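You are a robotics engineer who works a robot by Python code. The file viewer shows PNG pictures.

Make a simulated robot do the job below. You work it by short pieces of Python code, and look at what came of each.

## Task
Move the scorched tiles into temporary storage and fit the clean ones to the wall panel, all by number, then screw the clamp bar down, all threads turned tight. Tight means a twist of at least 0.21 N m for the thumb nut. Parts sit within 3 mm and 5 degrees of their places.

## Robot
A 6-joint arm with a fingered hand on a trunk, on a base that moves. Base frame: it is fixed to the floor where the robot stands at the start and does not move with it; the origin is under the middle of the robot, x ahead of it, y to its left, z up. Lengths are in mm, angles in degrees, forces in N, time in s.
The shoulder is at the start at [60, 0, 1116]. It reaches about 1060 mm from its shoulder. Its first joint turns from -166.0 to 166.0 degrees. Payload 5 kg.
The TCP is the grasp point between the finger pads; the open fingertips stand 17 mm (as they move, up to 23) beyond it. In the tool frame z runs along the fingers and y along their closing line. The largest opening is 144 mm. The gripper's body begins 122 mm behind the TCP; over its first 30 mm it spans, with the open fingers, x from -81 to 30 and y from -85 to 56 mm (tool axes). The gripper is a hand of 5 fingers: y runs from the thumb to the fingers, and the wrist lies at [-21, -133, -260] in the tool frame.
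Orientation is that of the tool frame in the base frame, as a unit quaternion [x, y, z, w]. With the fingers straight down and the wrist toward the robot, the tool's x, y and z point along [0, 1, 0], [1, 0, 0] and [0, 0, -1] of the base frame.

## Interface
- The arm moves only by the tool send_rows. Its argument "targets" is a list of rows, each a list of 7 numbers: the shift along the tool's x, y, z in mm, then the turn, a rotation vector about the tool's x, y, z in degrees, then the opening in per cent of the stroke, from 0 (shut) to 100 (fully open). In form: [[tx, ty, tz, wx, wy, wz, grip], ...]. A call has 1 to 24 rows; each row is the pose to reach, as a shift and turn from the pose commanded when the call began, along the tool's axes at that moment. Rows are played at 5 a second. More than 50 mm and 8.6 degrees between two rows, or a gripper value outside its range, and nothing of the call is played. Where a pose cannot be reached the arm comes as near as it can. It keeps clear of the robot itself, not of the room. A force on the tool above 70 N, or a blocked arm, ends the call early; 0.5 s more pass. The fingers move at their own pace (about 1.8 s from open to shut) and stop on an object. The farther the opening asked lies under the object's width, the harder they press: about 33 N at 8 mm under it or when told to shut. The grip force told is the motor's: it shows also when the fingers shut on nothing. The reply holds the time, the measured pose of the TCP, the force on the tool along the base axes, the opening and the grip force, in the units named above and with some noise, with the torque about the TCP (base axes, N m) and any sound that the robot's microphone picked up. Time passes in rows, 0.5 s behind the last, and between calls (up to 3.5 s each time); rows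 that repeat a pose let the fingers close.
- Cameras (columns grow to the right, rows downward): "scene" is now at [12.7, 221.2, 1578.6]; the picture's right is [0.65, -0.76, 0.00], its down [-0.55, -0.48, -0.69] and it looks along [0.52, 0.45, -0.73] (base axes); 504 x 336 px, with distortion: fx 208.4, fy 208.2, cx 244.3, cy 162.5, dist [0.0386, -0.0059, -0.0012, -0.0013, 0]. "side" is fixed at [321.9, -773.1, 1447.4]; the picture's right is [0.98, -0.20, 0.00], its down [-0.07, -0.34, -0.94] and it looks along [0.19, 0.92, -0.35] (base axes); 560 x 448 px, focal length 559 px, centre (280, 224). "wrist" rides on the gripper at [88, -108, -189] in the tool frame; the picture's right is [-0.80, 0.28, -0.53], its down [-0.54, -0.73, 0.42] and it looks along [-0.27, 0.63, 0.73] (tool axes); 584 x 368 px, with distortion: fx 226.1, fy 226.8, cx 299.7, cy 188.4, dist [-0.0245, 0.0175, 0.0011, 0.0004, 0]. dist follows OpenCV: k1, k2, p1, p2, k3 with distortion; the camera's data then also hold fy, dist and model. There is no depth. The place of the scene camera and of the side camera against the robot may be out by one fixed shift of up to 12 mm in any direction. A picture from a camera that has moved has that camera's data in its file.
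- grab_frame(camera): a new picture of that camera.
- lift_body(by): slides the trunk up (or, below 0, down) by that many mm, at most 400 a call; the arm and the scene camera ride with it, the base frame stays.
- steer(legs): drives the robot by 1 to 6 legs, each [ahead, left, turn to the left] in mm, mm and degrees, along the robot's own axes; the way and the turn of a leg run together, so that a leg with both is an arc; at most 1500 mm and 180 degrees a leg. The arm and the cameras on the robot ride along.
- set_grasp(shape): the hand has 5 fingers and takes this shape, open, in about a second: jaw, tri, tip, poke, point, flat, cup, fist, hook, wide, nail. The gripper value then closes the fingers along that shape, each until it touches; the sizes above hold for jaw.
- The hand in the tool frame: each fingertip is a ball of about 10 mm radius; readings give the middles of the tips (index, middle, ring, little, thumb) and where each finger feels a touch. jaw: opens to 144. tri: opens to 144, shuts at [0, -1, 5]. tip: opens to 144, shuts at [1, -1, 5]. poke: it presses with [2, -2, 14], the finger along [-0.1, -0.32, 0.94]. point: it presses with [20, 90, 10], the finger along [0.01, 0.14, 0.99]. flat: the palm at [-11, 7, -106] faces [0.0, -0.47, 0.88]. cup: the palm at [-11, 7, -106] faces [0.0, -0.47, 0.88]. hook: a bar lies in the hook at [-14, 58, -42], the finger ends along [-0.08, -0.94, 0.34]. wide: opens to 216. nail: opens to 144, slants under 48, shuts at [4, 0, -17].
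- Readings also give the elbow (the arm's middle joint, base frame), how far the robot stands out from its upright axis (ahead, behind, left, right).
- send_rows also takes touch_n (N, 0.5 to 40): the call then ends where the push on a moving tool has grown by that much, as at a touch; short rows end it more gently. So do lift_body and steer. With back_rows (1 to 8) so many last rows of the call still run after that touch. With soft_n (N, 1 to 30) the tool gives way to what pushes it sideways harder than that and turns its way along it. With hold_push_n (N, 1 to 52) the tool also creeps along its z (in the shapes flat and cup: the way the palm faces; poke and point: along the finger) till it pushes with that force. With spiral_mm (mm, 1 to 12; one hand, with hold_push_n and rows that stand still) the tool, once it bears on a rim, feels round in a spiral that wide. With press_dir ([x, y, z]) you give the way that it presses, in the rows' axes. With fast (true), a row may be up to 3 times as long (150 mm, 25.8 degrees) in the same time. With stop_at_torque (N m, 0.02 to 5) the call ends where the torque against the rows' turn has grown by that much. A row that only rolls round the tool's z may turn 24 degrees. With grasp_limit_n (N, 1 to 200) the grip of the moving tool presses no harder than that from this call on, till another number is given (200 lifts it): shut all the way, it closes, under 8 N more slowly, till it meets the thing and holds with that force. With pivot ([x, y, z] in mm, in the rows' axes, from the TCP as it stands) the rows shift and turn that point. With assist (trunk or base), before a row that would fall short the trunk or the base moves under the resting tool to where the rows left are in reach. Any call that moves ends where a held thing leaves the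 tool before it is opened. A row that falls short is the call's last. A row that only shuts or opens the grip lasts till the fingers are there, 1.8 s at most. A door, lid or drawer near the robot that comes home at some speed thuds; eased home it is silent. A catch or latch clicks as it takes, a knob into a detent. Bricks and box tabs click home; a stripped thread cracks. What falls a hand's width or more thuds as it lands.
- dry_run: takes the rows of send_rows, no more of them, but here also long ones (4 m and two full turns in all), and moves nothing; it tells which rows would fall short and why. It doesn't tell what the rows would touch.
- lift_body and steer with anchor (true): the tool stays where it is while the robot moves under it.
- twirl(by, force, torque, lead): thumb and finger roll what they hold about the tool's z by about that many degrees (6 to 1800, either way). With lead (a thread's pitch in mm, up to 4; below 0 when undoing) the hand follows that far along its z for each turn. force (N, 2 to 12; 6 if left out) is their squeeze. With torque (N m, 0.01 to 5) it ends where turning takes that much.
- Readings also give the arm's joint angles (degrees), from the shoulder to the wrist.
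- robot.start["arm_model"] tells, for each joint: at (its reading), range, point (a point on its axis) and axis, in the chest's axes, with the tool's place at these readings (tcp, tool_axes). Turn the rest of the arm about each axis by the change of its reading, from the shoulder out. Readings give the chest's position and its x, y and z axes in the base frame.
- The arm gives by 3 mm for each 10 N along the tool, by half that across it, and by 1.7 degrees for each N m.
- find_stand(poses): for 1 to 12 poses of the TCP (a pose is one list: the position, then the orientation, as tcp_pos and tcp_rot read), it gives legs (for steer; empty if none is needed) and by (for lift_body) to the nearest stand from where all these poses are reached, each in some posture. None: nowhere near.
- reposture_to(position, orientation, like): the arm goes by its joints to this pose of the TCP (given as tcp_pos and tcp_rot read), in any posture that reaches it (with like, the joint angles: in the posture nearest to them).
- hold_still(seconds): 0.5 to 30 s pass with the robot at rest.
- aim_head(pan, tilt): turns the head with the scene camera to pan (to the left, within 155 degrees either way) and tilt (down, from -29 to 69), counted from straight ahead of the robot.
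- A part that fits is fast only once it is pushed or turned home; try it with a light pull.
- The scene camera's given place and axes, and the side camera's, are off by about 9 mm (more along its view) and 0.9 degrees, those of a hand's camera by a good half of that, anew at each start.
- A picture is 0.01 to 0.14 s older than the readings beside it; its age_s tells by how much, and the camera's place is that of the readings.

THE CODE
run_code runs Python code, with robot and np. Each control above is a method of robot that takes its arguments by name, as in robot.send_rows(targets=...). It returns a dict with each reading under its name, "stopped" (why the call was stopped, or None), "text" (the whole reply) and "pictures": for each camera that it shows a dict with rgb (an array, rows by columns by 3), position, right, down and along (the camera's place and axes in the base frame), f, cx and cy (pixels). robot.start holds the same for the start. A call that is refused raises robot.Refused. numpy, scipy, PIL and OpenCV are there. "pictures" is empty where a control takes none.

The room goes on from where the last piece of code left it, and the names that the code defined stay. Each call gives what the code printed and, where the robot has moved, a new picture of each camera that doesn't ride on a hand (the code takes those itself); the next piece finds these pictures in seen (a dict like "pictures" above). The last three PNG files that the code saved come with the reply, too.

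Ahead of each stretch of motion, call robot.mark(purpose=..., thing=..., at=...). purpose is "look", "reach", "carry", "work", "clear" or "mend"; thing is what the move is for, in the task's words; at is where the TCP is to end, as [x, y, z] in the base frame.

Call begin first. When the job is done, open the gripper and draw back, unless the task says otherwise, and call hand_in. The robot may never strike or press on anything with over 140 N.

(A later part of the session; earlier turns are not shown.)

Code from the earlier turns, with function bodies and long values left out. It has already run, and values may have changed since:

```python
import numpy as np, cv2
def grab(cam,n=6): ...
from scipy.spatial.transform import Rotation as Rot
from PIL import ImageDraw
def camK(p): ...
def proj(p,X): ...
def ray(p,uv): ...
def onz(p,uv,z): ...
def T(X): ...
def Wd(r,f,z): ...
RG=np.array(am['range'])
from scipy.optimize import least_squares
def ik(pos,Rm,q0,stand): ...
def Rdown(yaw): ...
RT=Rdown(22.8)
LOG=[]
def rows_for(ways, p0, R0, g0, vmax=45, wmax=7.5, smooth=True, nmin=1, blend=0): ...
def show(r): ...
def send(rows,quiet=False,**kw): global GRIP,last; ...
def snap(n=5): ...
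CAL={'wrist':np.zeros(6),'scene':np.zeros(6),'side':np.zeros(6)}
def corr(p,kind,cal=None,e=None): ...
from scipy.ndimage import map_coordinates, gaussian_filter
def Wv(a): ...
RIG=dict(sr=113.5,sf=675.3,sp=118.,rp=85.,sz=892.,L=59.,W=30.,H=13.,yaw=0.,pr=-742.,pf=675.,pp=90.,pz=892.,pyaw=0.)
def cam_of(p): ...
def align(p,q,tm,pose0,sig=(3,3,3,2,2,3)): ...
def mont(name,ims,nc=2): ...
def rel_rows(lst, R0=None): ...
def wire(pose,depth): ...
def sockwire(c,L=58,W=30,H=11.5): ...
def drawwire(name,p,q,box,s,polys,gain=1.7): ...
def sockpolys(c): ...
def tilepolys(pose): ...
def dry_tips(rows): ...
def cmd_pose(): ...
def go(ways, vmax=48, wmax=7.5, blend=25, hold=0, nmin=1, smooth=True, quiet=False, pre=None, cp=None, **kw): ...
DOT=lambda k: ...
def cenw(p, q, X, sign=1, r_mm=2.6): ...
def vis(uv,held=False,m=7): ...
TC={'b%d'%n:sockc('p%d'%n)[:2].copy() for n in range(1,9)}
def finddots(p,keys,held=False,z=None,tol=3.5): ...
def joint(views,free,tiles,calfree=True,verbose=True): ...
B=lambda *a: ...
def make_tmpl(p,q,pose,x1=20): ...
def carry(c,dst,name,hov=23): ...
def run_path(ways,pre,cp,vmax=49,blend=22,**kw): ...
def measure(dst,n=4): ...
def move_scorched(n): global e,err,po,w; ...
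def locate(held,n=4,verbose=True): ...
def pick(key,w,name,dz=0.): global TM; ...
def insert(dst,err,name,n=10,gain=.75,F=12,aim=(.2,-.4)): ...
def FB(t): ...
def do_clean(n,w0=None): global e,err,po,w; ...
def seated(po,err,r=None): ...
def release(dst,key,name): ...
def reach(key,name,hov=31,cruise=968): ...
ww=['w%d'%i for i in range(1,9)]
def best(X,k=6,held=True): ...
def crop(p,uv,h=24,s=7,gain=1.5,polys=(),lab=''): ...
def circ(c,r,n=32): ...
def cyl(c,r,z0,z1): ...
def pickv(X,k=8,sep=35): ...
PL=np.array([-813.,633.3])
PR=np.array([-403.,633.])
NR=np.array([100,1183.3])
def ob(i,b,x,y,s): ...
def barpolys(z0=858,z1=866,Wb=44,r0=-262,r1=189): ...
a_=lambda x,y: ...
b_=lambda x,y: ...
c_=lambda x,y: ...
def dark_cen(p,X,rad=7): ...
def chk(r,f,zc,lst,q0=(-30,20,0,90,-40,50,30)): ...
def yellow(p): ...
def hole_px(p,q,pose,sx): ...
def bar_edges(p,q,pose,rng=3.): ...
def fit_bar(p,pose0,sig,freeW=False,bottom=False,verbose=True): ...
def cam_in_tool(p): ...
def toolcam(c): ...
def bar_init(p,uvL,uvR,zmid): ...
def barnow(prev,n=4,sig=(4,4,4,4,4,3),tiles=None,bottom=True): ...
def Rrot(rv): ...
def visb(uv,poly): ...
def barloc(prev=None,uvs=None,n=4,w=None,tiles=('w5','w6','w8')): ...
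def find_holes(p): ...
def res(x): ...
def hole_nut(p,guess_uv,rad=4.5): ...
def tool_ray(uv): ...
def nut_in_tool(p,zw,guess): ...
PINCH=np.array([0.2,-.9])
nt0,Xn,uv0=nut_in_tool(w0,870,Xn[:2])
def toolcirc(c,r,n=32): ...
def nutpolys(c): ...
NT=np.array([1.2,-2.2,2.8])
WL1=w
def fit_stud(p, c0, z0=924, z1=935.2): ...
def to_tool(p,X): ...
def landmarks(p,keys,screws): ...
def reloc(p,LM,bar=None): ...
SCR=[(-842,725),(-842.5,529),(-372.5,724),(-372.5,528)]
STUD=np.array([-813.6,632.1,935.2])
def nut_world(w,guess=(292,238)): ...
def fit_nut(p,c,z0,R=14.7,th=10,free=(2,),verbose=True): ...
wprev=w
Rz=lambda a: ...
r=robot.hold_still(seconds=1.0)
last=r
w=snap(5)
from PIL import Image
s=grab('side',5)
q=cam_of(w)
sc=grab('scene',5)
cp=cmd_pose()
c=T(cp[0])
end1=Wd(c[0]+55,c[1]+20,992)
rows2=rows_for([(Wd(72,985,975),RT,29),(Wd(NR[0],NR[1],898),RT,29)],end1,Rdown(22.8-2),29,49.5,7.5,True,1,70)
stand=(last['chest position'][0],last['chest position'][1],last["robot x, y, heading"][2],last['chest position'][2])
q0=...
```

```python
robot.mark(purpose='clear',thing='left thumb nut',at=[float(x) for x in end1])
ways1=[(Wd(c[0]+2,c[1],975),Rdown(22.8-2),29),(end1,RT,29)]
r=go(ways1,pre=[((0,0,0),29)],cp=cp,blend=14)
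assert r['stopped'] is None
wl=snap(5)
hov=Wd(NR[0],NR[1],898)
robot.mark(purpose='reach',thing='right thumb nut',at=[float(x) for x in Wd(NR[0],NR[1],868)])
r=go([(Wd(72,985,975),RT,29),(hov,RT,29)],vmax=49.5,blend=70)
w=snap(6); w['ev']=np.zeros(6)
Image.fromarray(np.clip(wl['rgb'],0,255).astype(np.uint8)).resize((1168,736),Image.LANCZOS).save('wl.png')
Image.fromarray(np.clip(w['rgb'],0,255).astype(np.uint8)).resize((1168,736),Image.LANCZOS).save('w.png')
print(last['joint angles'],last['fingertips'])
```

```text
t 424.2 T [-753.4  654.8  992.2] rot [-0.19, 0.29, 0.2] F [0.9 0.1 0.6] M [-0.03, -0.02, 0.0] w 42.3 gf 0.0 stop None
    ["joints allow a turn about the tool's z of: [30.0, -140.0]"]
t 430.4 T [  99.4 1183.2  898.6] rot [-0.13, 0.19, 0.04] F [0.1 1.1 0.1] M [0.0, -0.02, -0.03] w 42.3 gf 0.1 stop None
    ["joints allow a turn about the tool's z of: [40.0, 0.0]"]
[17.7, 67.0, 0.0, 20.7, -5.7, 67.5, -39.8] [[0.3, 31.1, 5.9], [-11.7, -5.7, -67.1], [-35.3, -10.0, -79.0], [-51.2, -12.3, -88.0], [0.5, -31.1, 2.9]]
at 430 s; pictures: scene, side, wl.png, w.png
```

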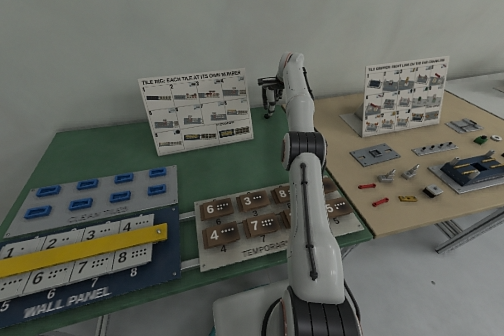

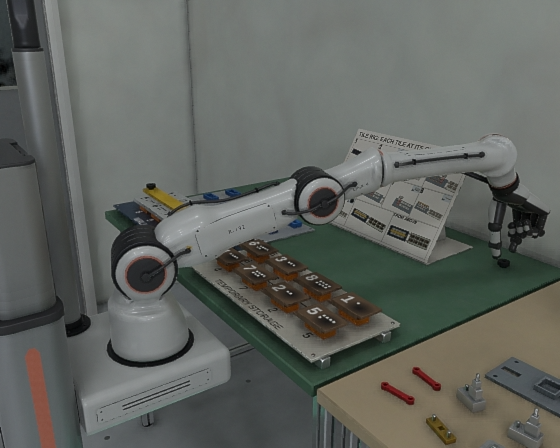

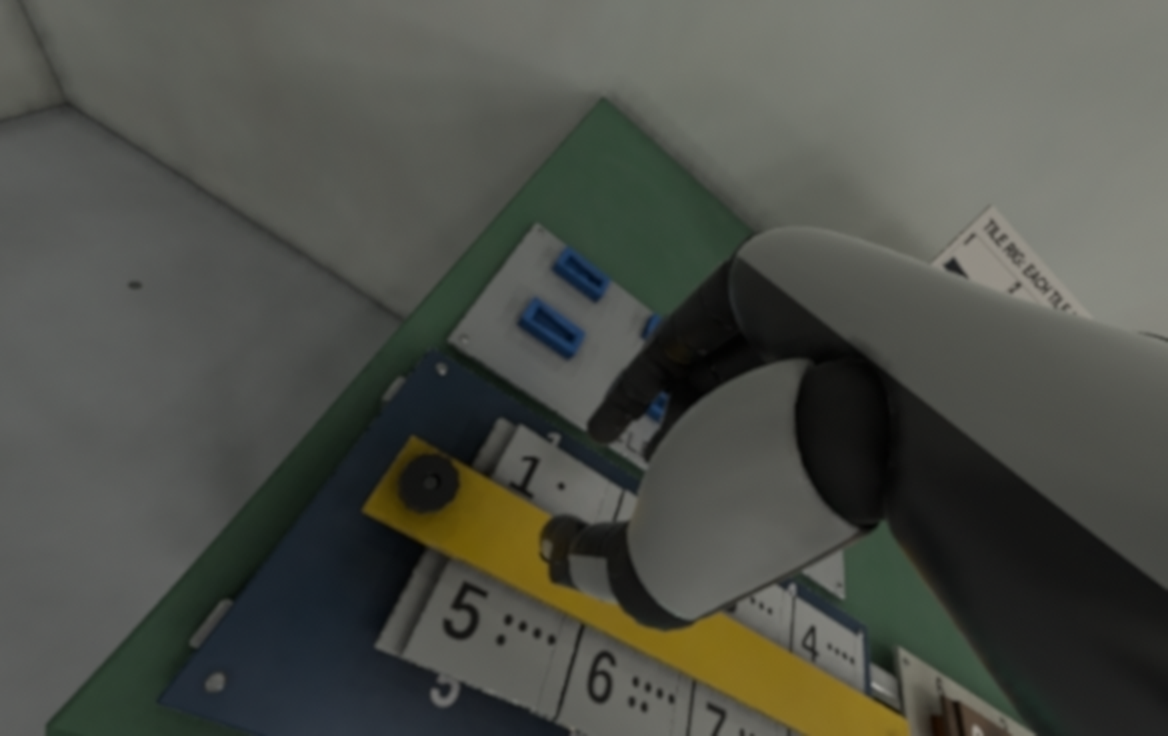

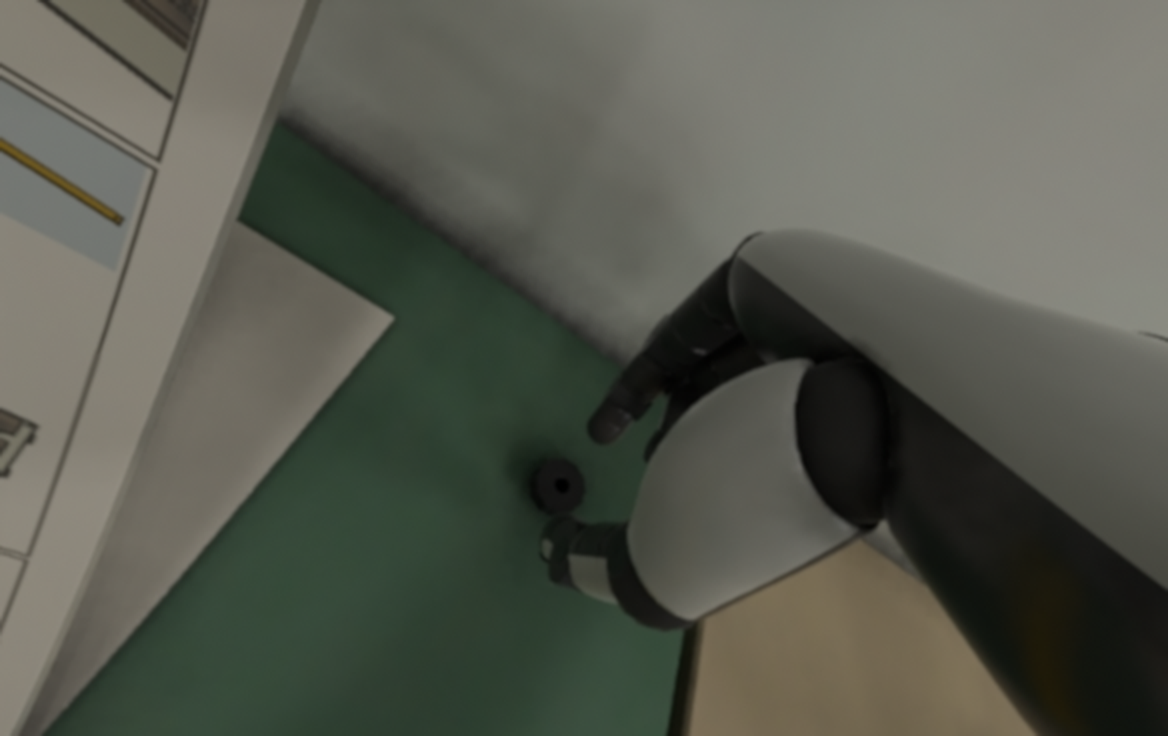

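```python
q=cam_of(w); print('cam',T(q['position']))
X=T(onz(q,[(281,242.5)],870)[0]); print(X)
nt,Xn,uv=nut_in_tool(w,870,X[:2]); print(nt,Xn,uv)
print(fit_nut(w,Xn[:2],870,free=(0,1)))
# sheet edge: base corner and rays
print('foot',T(onz(q,[(196,159)],856)[0]),T(onz(q,[(120,110)],856)[0]),T(onz(q,[(22,367)],856)[0]))
for u in [(160,0),(118,110),(60,255),(18,367)]:
    c_,v=ray(q,[u]); c_=T(c_); v=np.array([v[0]@Wd(1,0,0),v[0]@Wd(0,1,0),v[0][2]])
    # intersect with the sheet plane f=1030+(z-854)*150/262
    t=(1030+(c_[2]-854)*150/262-c_[1])/(v[1]-v[2]*150/262); print(u,(c_+t*v).round(0),round(t))
Image.fromarray(np.clip(w['rgb']*2,0,255).astype(np.uint8)).crop((250,195,330,285)).resize((960,1080),Image.BICUBIC).save('w.png')
```

```text
cam [  19.9 1081.8 1081.7]
[ 100.  1185.4  870. ]
[-0.4  2.4 32. ] [  99.4 1185.3  870. ] [280.5 242.3]
nut [98.92, 1185.57, 870.0, 14.7, 10.0] 30 rms 0.47
[  98.9 1185.6  870.    14.7   10. ]
foot [ -21.8 1224.5  856. ] [-104.8 1224.5  856. ] [ -14.9 1044.5  856. ]
(160, 0) [ -17. 1138. 1043.] 78
(118, 110) [ -17. 1123. 1016.] 85
(60, 255) [ -16. 1091.  960.] 127
(18, 367) [ -11. 1050.  888.] 199
at 430 s; pictures: w.png
```

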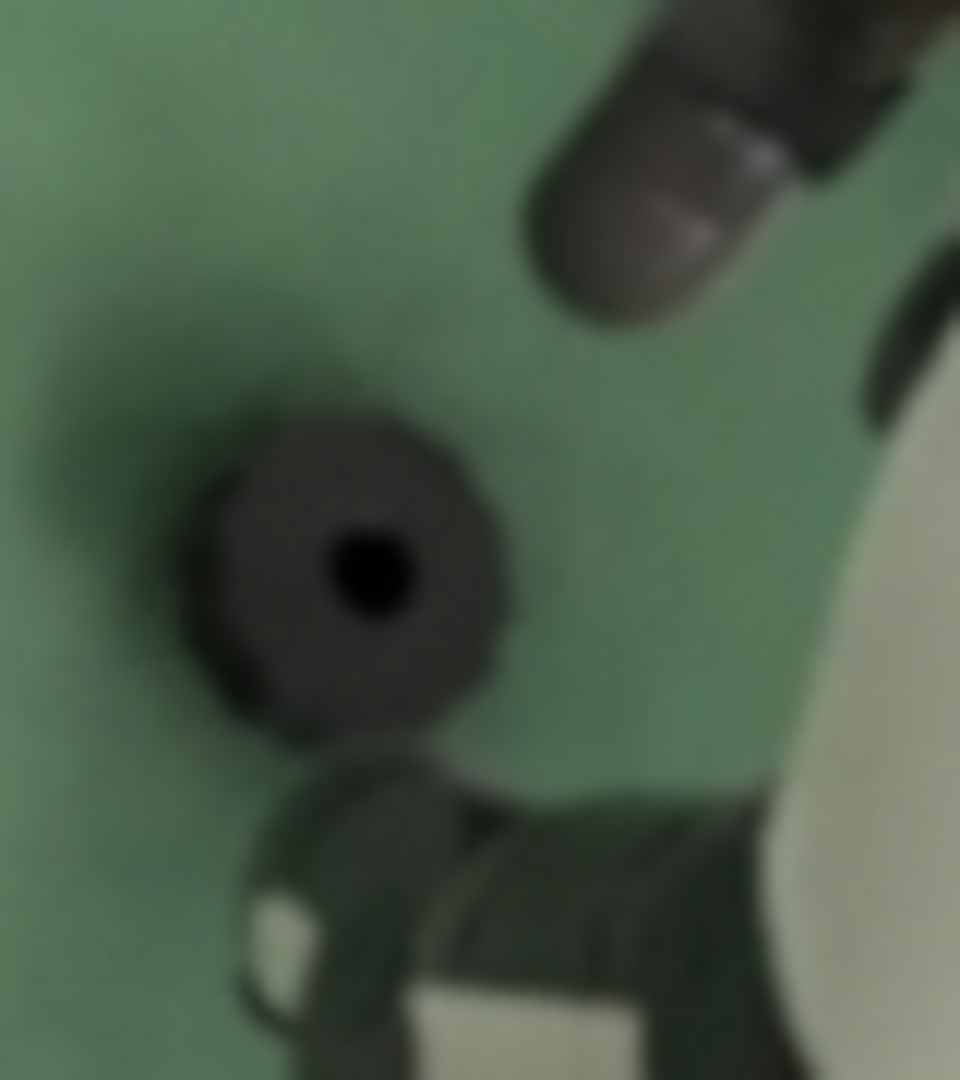

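```python
d=0.75*(nt[:2]-PINCH)
rows=[[d[0],d[1],z,0,0,0,29] for z in (10,20,26,29,31,32.5,34)]
print(robot.dry_run(targets=[[float(x) for x in r_] for r_ in rows])['text'][:200])
r=send(rows,touch_n=2)
w=snap(6); w['ev']=np.zeros(6)
X=T(onz(cam_of(w),[(292,238)],870)[0])
nt,Xn,uv=nut_in_tool(w,870,Xn[:2]); print(nt,Xn,uv)
Image.fromarray(np.clip(w['rgb']*2,0,255).astype(np.uint8)).crop((250,195,330,285)).resize((960,1080),Image.BICUBIC).save('w.png')
```

```text
every row is in reach
fingertips at the last pose, as now bent (base frame): [[1161.0, 379.0, 858.0], [1131.0, 354.0, 931.0], [1136.0, 331.0, 943.0], [1141.0, 315.0, 952.0], [1103.0, 355.0, 860.0]]
t 432.6 T [  99.9 1186.   867.4] rot [-0.13, 0.19, 0.04] F [-0.7 -0.2  0.6] M [-0.01, 0.01, -0.04] w 42.3 gf 0.1 stop stopped in row 6: the force on the tool changed by as much as was asked; the commanded pose now lies on the row's line, as far along as the tool got
    ["joints allow a turn about the tool's z of: [50.0, 0.0]", "stopped in row 6: the force on the tool changed by as much as was asked; the commanded pose now lies on the row's line, as far along as the tool got"]
[-0.6 -0.2  1.3] [  98.3 1185.1  870. ] [295.1 236.9]
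at 433 s; pictures: scene, side, w.png
```

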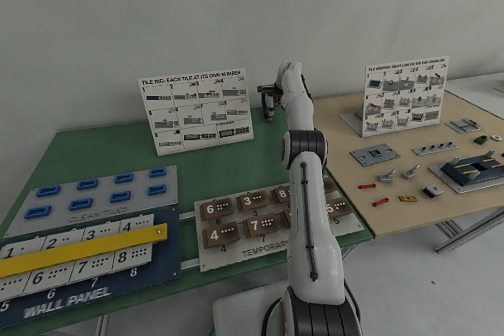

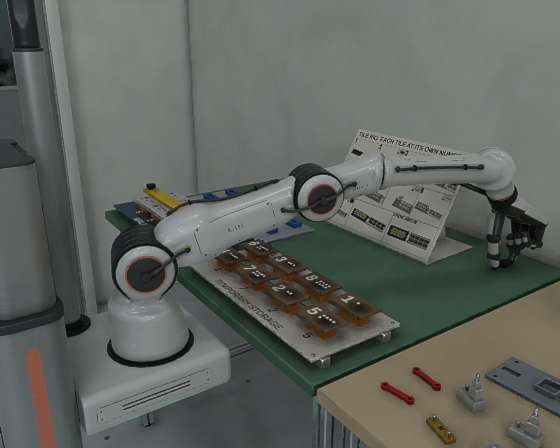

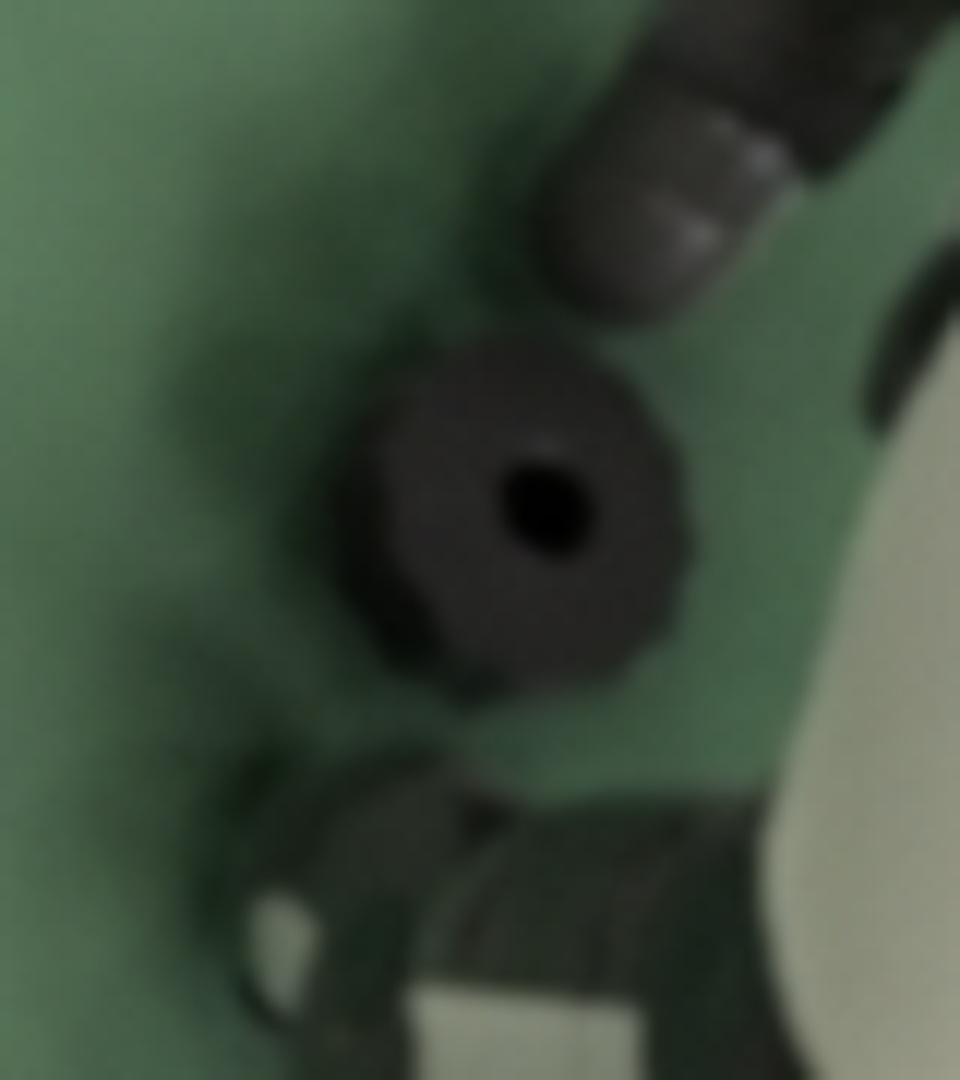

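```python
r=send([[0,0,0,0,0,0,0],[0,0,0,0,0,0,0]],grasp_limit_n=10)
assert r['grip_width']>20 and r['grip_force']>6
robot.mark(purpose='carry',thing='right thumb nut',at=[float(x) for x in Wd(PR[0],PR[1],942)])
rows=rel_rows([(0,0,6,0),(0,-1,16,0),(0,-8,30,0),(-1,-24,42,0)])
r=send(rows)
w=snap(6); w['ev']=np.zeros(6)
uvh=hole_nut(w,(293,238)); print(uvh,uv0)
Image.fromarray(np.clip(w['rgb']*2,0,255).astype(np.uint8)).crop((250,195,330,285)).resize((960,1080),Image.BICUBIC).save('w.png')
print(last['fingertips'])
```

```text
t 434.3 T [ 100.3 1186.3  867.8] rot [-0.03, 0.25, 0.04] F [ 0.2 -1.   1.3] M [0.02, 0.0, 0.01] w 22.2 gf 10.1 stop None
    ['mean force: [0.41, 0.0, 1.19]', 'touch: [[0.2, 15.8, 6.8], -, -, -, [1.1, -16.3, 4.3]]', "joints allow a turn about the tool's z of: [50.0, 0.0]"]
t 435.7 T [  98.2 1161.2  909.1] rot [-0.03, 0.25, 0.04] F [-0.7  0.1 -0.3] M [-0.03, 0.0, 0.01] w 22.0 gf 10.3 stop None
    ['touch: [[-0.1, 13.7, 6.4], -, -, -, [1.3, -15.3, 4.0]]', "joints allow a turn about the tool's z of: [60.0, -10.0]"]
[293.8 238.2] [292.1 238.4]
[[0.9, 21.0, 6.2], [-12.1, -2.8, -82.6], [-35.6, -7.2, -92.9], [-51.9, -7.8, -100.5], [-0.2, -24.1, 4.9]]
at 436 s; pictures: scene, side, w.png
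```

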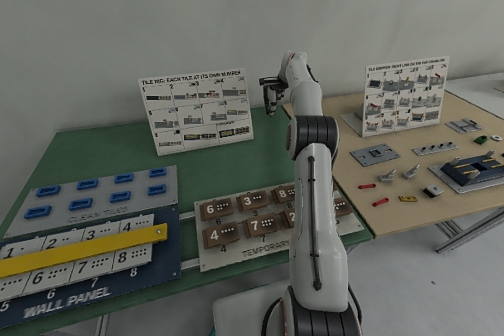

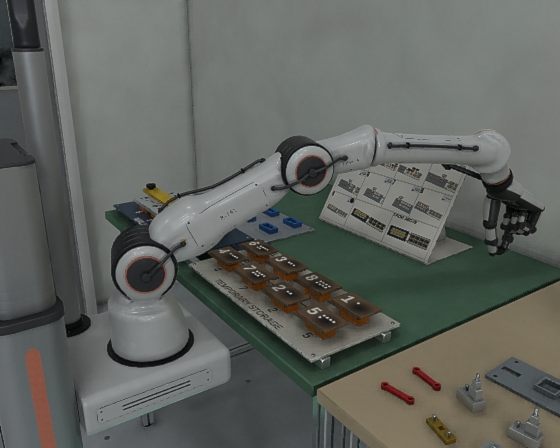

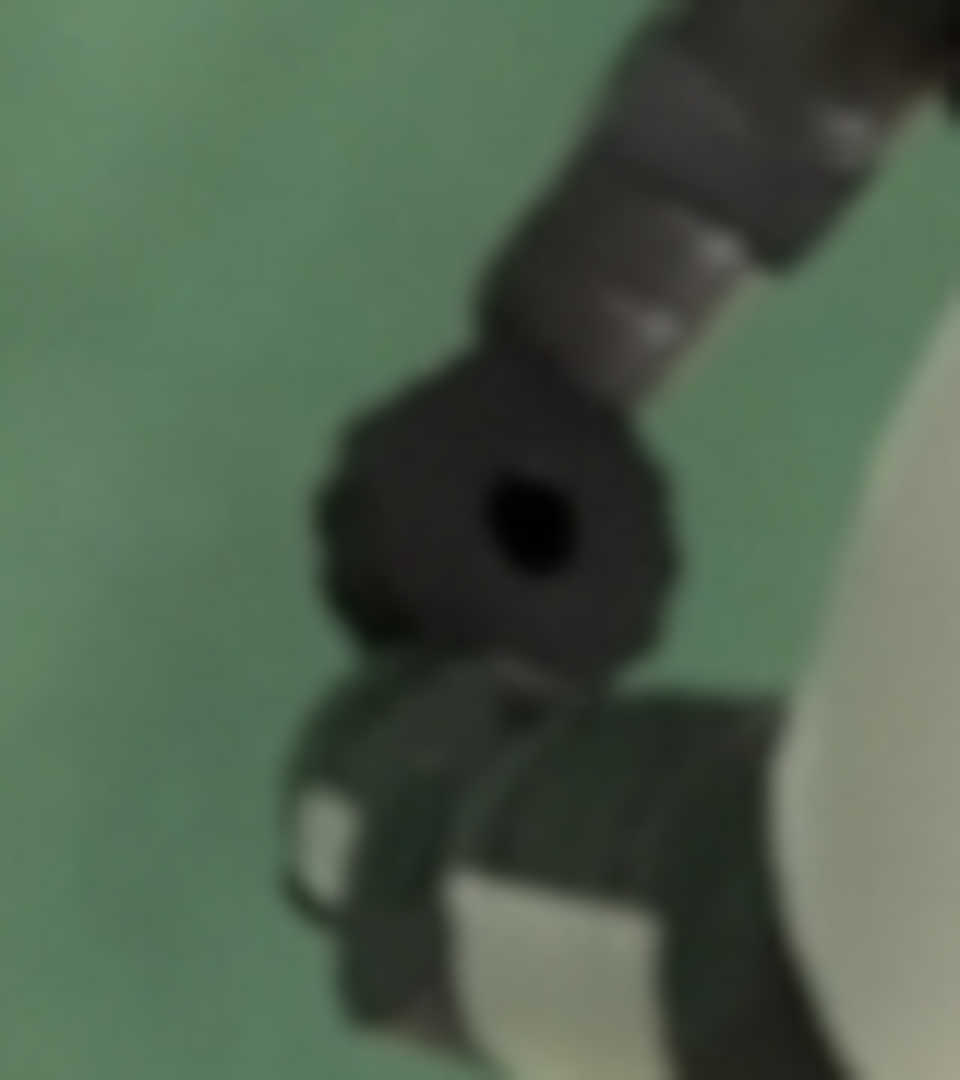

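```python
c_,v=tool_ray(uvh); NT2=c_+v*(2.3-c_[2])/v[2]; print(NT2)
c_,v=tool_ray(uv0); print(c_+v*(2.8-c_[2])/v[2])
q0=np.array([-35,-10,0,120,-50,50,45.])
for yaw in (20,10,0,-10,-20,-30,-45,-60):
    q0,e,pts=ik(Wd(PR[0],PR[1],937),Rdown(22.8+yaw),q0,stand); print(yaw,q0.round(0),round(e,2))
print(SCR)
```

```text
[-0.3 -1.5  2.3]
[ 1.2 -2.3  2.8]
20 [-52. -22.   0. 138. -44.  42.  44.] 0.0
10 [-56. -19.   0. 136. -53.  50.  58.] 0.0
0 [-60. -17.   0. 134. -58.  59.  68.] 0.0
-10 [-62. -13.   0. 131. -61.  67.  76.] 0.0
-20 [-63.  -9.   0. 128. -63.  75.  82.] 0.0
-30 [-64.  -6.   0. 124. -64.  83.  87.] 0.0
-45 [-64.  -0.   0. 118. -64.  93.  93.] 0.0
-60 [-62.   5.   0. 112. -63. 103.  99.] 0.0
[(-842, 725), (-842.5, 529), (-372.5, 724), (-372.5, 528)]
at 436 s; pictures: none, as the robot has not moved
```

```python
NTL=NT.copy(); NT=NT2
r=go([(Wd(75,975,975),RT,0),(Wd(PR[0]+1.5,PR[1]+3.5,985),RT,0)],vmax=48,blend=80)
w=snap(8); w['ev']=np.zeros(6)
joint([dict(p=w,socks=[],tiles=ww)],[],[],False)
fs=fit_stud(w,PR); print(fs.round(2))
uvh=hole_nut(w,(293.8,238.2)); print(uvh)
q=cam_of(w)
im=drawwire(None,w,q,(230,190,350,290),9,[circ([fs[0],fs[1],935.2],4),circ([fs[0],fs[1],924],4.5)],1.4); im.save('w.png')
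Image.fromarray(np.clip(w['rgb'],0,255).astype(np.uint8)).resize((1168,736),Image.LANCZOS).save('wl.png')
print(to_tool(w,[fs[0],fs[1],935.2]))
```

```text
t 439.7 T [-401.3  636.5  986.4] rot [0.06, -0.1, -0.12] F [-1.5 -1.2 -0.2] M [-0.04, -0.01, 0.01] w 21.9 gf 9.8 stop None
    ['touch: [[0.4, 13.5, 5.6], -, -, -, [0.8, -14.6, 4.4]]', "joints allow a turn about the tool's z of: [180.0, -40.0]"]
  ev [-6.8 -6.  -0.2] [-0.47, -1.8, 0.08] {} 26
  rms 2.7 max 13.9
[-403.   631.9    0.7    0.     1.5    0.4]
[293.9 237.9]
[-0.3 -0.6 59.2]
at 440 s; pictures: scene, side, w.png, wl.png
```

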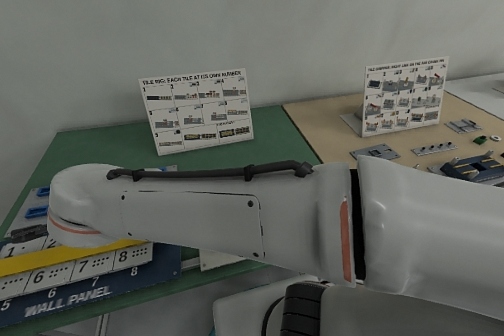

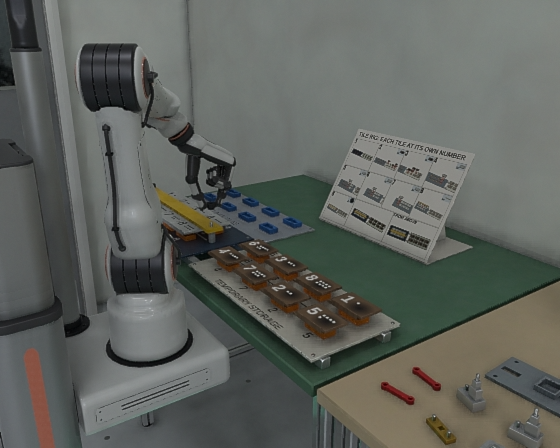

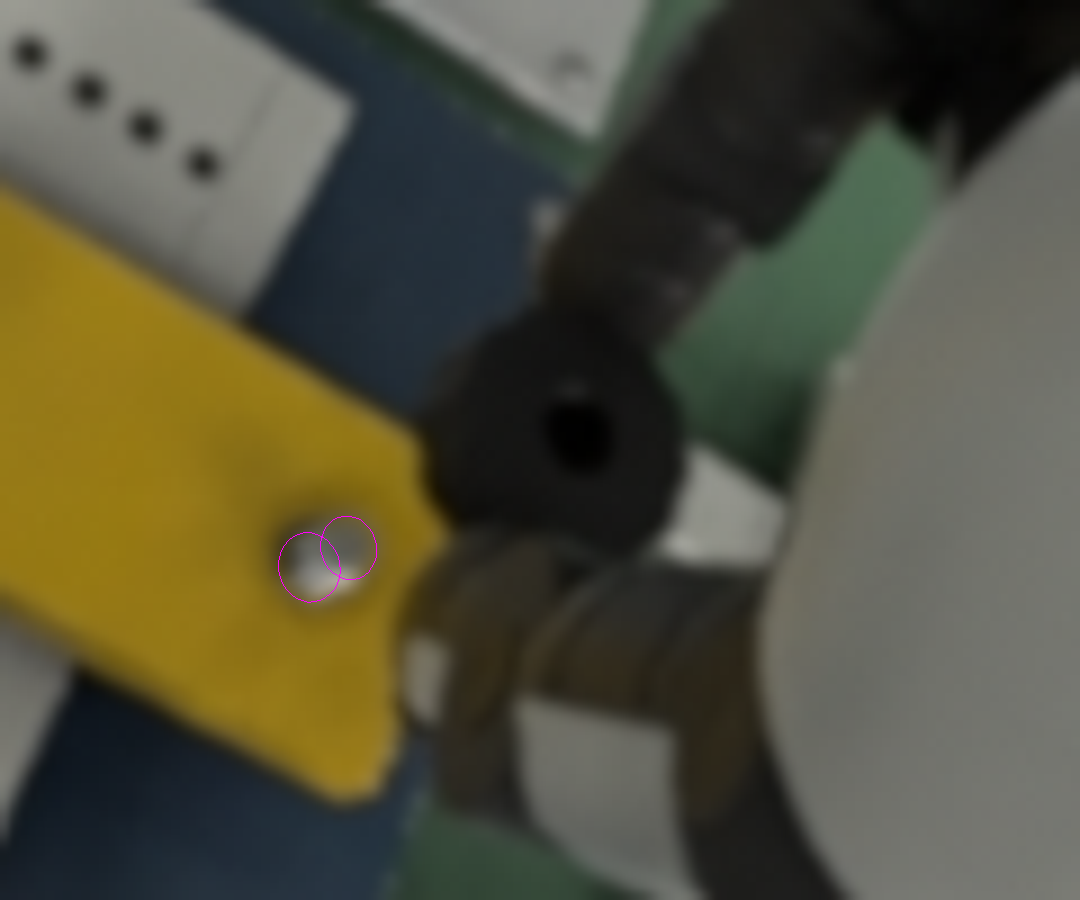

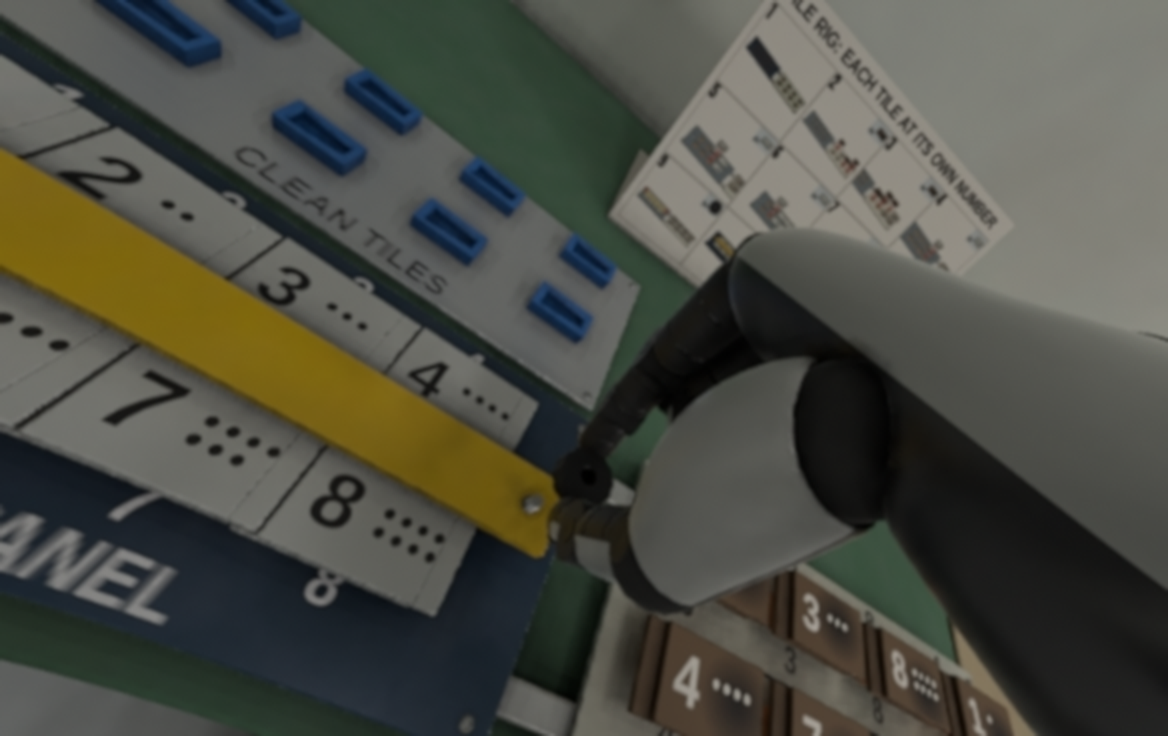

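```python
evb=w['ev'].copy()
w['ev']=np.zeros(6); q=cam_of(w)
def dotimg(w,name):
    q=cam_of(w)
    im=Image.fromarray(np.clip(w['rgb']*1.3,0,255).astype(np.uint8)).crop((0,60,400,368)).resize((1600,1232),Image.BICUBIC); d=ImageDraw.Draw(im)
    for key,k,u in finddots(w,ww):
        x,y=(np.array(u)-[0,60]+.5)*4; d.ellipse([x-3,y-3,x+3,y+3],outline=(0,255,0))
    im.save(name); return im,d
dotimg(w,'w.png')
print(ww, {k:TC[k] for k in ww}, RIG)
```

```text
['w1', 'w2', 'w3', 'w4', 'w5', 'w6', 'w7', 'w8'] {'w1': array([-743. ,  675.7]), 'w2': array([-653.2,  675.6]), 'w3': array([-563.3,  676.1]), 'w4': array([-473.3,  676.1]), 'w5': array([-742.9,  590.6]), 'w6': array([-652.5,  590. ]), 'w7': array([-563.7,  590.3]), 'w8': array([-473.8,  590.1])} {'sr': np.float64(113.74159378574753), 'sf': np.float64(675.9256291663534), 'sp': np.float64(117.80414807410207), 'rp': np.float64(85.05152704204156), 'sz': np.float64(894.0611025916254), 'L': np.float64(57.670673199398685), 'W': np.float64(29.912238285868654), 'H': np.float64(12.940498008034421), 'yaw': np.float64(-0.017125763200129908), 'pr': np.float64(-743.0076431501385), 'pf': np.float64(676.1718056309123), 'pp': np.float64(89.85235082276998), 'pz': np.float64(894.1267657259365), 'pyaw': np.float64(-0.0172699622561997), 'tz': np.float64(914.183007075775), 'dx': np.float64(9.516884023496724), 'dy': np.float64(9.968821462042003), 'Lp': np.float64(58.68194292877336), 'Wp': np.float64(30.878744375972072), 'cz': np.float64(894.3385102295189)}
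at 440 s; pictures: w.png
```

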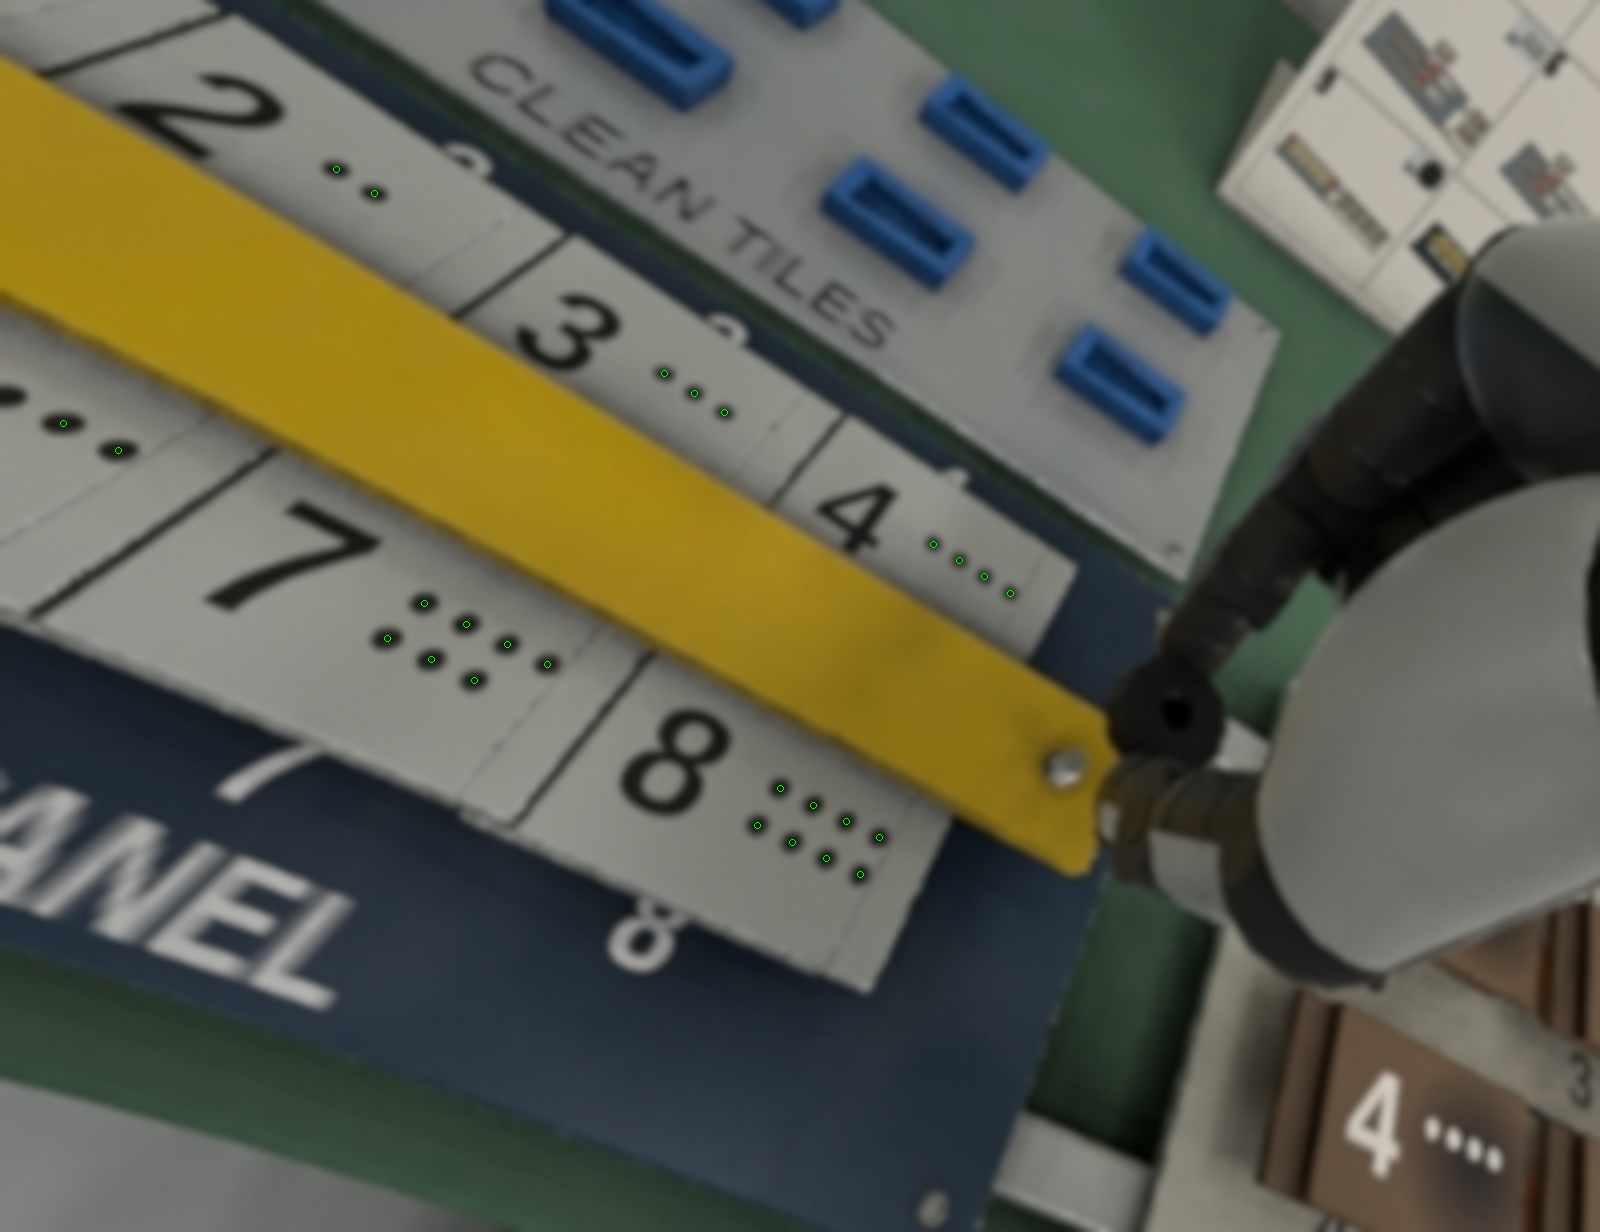

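```python
w['ev']=np.zeros(6); q=cam_of(w); D=finddots(w,ww)
for key in ww:
    dd=[T(onz(q,[u],RIG['tz'])[0])[:2]-(TC[key]+DOT(k)[:2]) for kk,k,u in D if kk==key]
    if dd: print(key,np.round(np.array(dd),1).tolist())
def fit2(w,st=.5):
    D=finddots(w,ww); keys=sorted({d[0] for d in D})
    def res(x):
        qq=corr(w,'wrist',e=x[:6]); tc=dict(zip(keys,x[6:].reshape(-1,4)))
        X=[]
        for key,k,u in D:
            a=np.radians(tc[key][3]); o=DOT(k); X.append([TC[key][0]+tc[key][0]+o[0]-a*o[1],TC[key][1]+tc[key][1]+o[1]+a*o[0],RIG['tz']+tc[key][2]])
        return np.r_[((proj(qq,Wv(np.array(X)))-np.array([d[2] for d in D]))/.25).ravel(),x[:6]/np.array([1.5,1.5,1.5,.15,.15,.15]),(x[6:].reshape(-1,4)/[st,st,.3,.8]).ravel()]
    s=least_squares(res,np.zeros(6+4*len(keys))); w['ev']=s.x[:6].copy()
    print('ev',T(camK(w)[2].T@s.x[:3]),s.x[3:6].round(2),'rms',np.sqrt(np.mean(s.fun**2)).round(2)); print(dict(zip(keys,s.x[6:].reshape(-1,4).round(1).tolist())))
fs=fit_stud(w,PR); print('ev0',fs.round(2),to_tool(w,[fs[0],fs[1],935.2]))
fit2(w)
fs=fit_stud(w,PR); print('fit',fs.round(2),to_tool(w,[fs[0],fs[1],935.2]))
```

```text
w2 [[-0.4, -2.1], [-0.4, -2.2]]
w3 [[-0.1, -2.4], [-0.2, -2.6], [-0.1, -2.7]]
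w4 [[-0.1, -2.7], [-0.1, -2.8], [-0.3, -2.9], [-0.0, -3.0]]
w6 [[-0.5, -0.0], [-0.4, -0.1]]
w7 [[0.7, -0.4], [0.7, -0.3], [0.7, -0.2], [0.8, 0.0], [0.8, -0.5], [0.8, -0.3], [0.9, -0.2]]
w8 [[0.7, -0.4], [0.6, -0.3], [0.6, -0.2], [0.7, 0.0], [0.9, -0.5], [0.8, -0.4], [0.8, -0.2], [0.9, -0.1]]
ev0 [-403.6  631.1    0.7    0.     1.6    0.5] [ 1.2 -2.4 55.2]
ev [-0.4  0.5  0.3] [-0.1 -0.1 -0. ] rms 0.6
{'w2': [-0.6, -0.5, 0.0, -0.2], 'w3': [-0.3, -0.7, -0.1, -0.6], 'w4': [-0.0, -0.9, -0.2, -0.8], 'w6': [-0.4, 0.8, 0.2, 0.7], 'w7': [0.7, 0.7, 0.0, 0.7], 'w8': [0.7, 0.6, 0.1, 0.8]}
fit [-403.3  632.4    0.7    0.     1.5    0.4] [ 0.9 -2.1 55.8]
at 440 s; pictures: none, as the robot has not moved
```

```python
def dotres(p,keys=ww):
    q=cam_of(p); D=finddots(p,keys,tol=4.2)
    for key in keys:
        dd=[T(onz(q,[u],RIG['tz'])[0])[:2]-(TC[key]+DOT(k)[:2]) for kk,k,u in D if kk==key]
        if dd: print('  ',key,len(dd),np.round(np.mean(dd,0),1).tolist())
wl['ev']=np.zeros(6); print('wl',T(wl['tcp'][0])); dotres(wl)
pics={k:v for k,v in globals().items() if isinstance(v,dict) and 'rgb' in v and 'tcp' in v}
for k,v in pics.items():
    print(k,T(v['tcp'][0]),v.get('clock'))
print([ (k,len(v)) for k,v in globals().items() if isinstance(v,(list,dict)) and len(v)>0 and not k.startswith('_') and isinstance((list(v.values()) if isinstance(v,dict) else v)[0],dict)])
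```

```text
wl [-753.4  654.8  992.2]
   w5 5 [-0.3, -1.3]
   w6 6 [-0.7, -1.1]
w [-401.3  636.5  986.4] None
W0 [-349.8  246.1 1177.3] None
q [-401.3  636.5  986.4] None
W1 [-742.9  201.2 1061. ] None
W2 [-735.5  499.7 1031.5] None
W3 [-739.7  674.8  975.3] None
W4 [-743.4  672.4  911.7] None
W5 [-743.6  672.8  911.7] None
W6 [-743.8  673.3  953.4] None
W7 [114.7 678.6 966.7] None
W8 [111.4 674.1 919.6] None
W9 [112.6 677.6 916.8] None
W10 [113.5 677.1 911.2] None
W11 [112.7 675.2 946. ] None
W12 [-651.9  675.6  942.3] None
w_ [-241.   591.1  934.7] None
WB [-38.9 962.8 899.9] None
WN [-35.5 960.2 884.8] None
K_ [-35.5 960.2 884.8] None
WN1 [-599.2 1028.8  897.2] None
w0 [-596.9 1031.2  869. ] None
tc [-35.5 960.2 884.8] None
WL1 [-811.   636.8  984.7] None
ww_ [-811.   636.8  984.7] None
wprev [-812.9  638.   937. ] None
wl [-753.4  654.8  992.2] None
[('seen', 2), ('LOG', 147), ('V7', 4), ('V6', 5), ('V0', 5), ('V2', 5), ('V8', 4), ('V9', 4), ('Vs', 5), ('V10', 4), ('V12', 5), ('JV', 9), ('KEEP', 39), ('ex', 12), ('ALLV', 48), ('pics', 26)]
at 440 s; pictures: none, as the robot has not moved
```

```python
def dots_rel(p,name):
    q=dict(p); q['ev']=np.zeros(6); print(name,T(p['tcp'][0])); dotres(q)
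dots_rel(WL1,'WL1'); dots_rel(wprev,'wprev')
for p,name in ((wl,'wl'),(WL1,'WL1')):
    p2=dict(p); p2['ev']=np.zeros(6); q=cam_of(p2)
    X=Wv(np.r_[TC['w1'],RIG['tz']]+DOT(1)); u,con,ds=cenw(p2,q,X,-1); print(name,'w1',T(onz(q,[u],RIG['tz'])[0])-T(X),con,ds)
# rectified top views on the tile plane
def top(p,r0,r1,f0,f1,z,s=4):
    rr,ff=np.meshgrid(np.arange(r0,r1,1/s),np.arange(f1,f0,-1/s)); q=cam_of(p)
    uv=proj(q,Wv(np.c_[rr.ravel(),ff.ravel(),np.full(rr.size,z)]))
    a=np.stack([map_coordinates(np.asarray(p['rgb'],float)[...,c],[uv[:,1],uv[:,0]],order=1) for c in range(3)],-1).reshape(*rr.shape,3)
    im=Image.fromarray(np.clip(a*1.5,0,255).astype(np.uint8)); d=ImageDraw.Draw(im)
    for key in ww:
        c=TC[key]
        for k in range(1,int(key[1])+1):
            x,y=(c[0]+DOT(k)[0]-r0)*s,(f1-c[1]-DOT(k)[1])*s; d.ellipse([x-2,y-2,x+2,y+2],fill=(255,0,255))
        d.rectangle([(c[0]-44-r0)*s,(f1-c[1]-42)*s,(c[0]+44-r0)*s,(f1-c[1]+42)*s],outline=(0,255,0))
    return im
top(w,-720,-370,530,740,914.2).save('w.png')
top(wl,-860,-510,530,740,914.2).save('wl.png')
top(WL1,-860,-510,530,740,914.2).save('wl1.png')
```

```text
WL1 [-811.   636.8  984.7]
   w2 2 [0.4, -1.8]
   w5 5 [0.6, 0.0]
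wprev [-812.9  638.   937. ]
   w3 2 [0.5, -3.0]
   w5 3 [0.2, -0.9]
   w6 3 [-0.0, -0.6]
wl w1 [-0.3 -3.3  0. ] 55.31597253240814 (np.float64(3.328558757623738), np.float64(1.4320153610498956))
WL1 w1 [-17.6  -9.1   0. ] 1.3251645039661 (np.float64(19.79065850524385), np.float64(2.950737932842899))
at 440 s; pictures: w.png, wl.png, wl1.png
```

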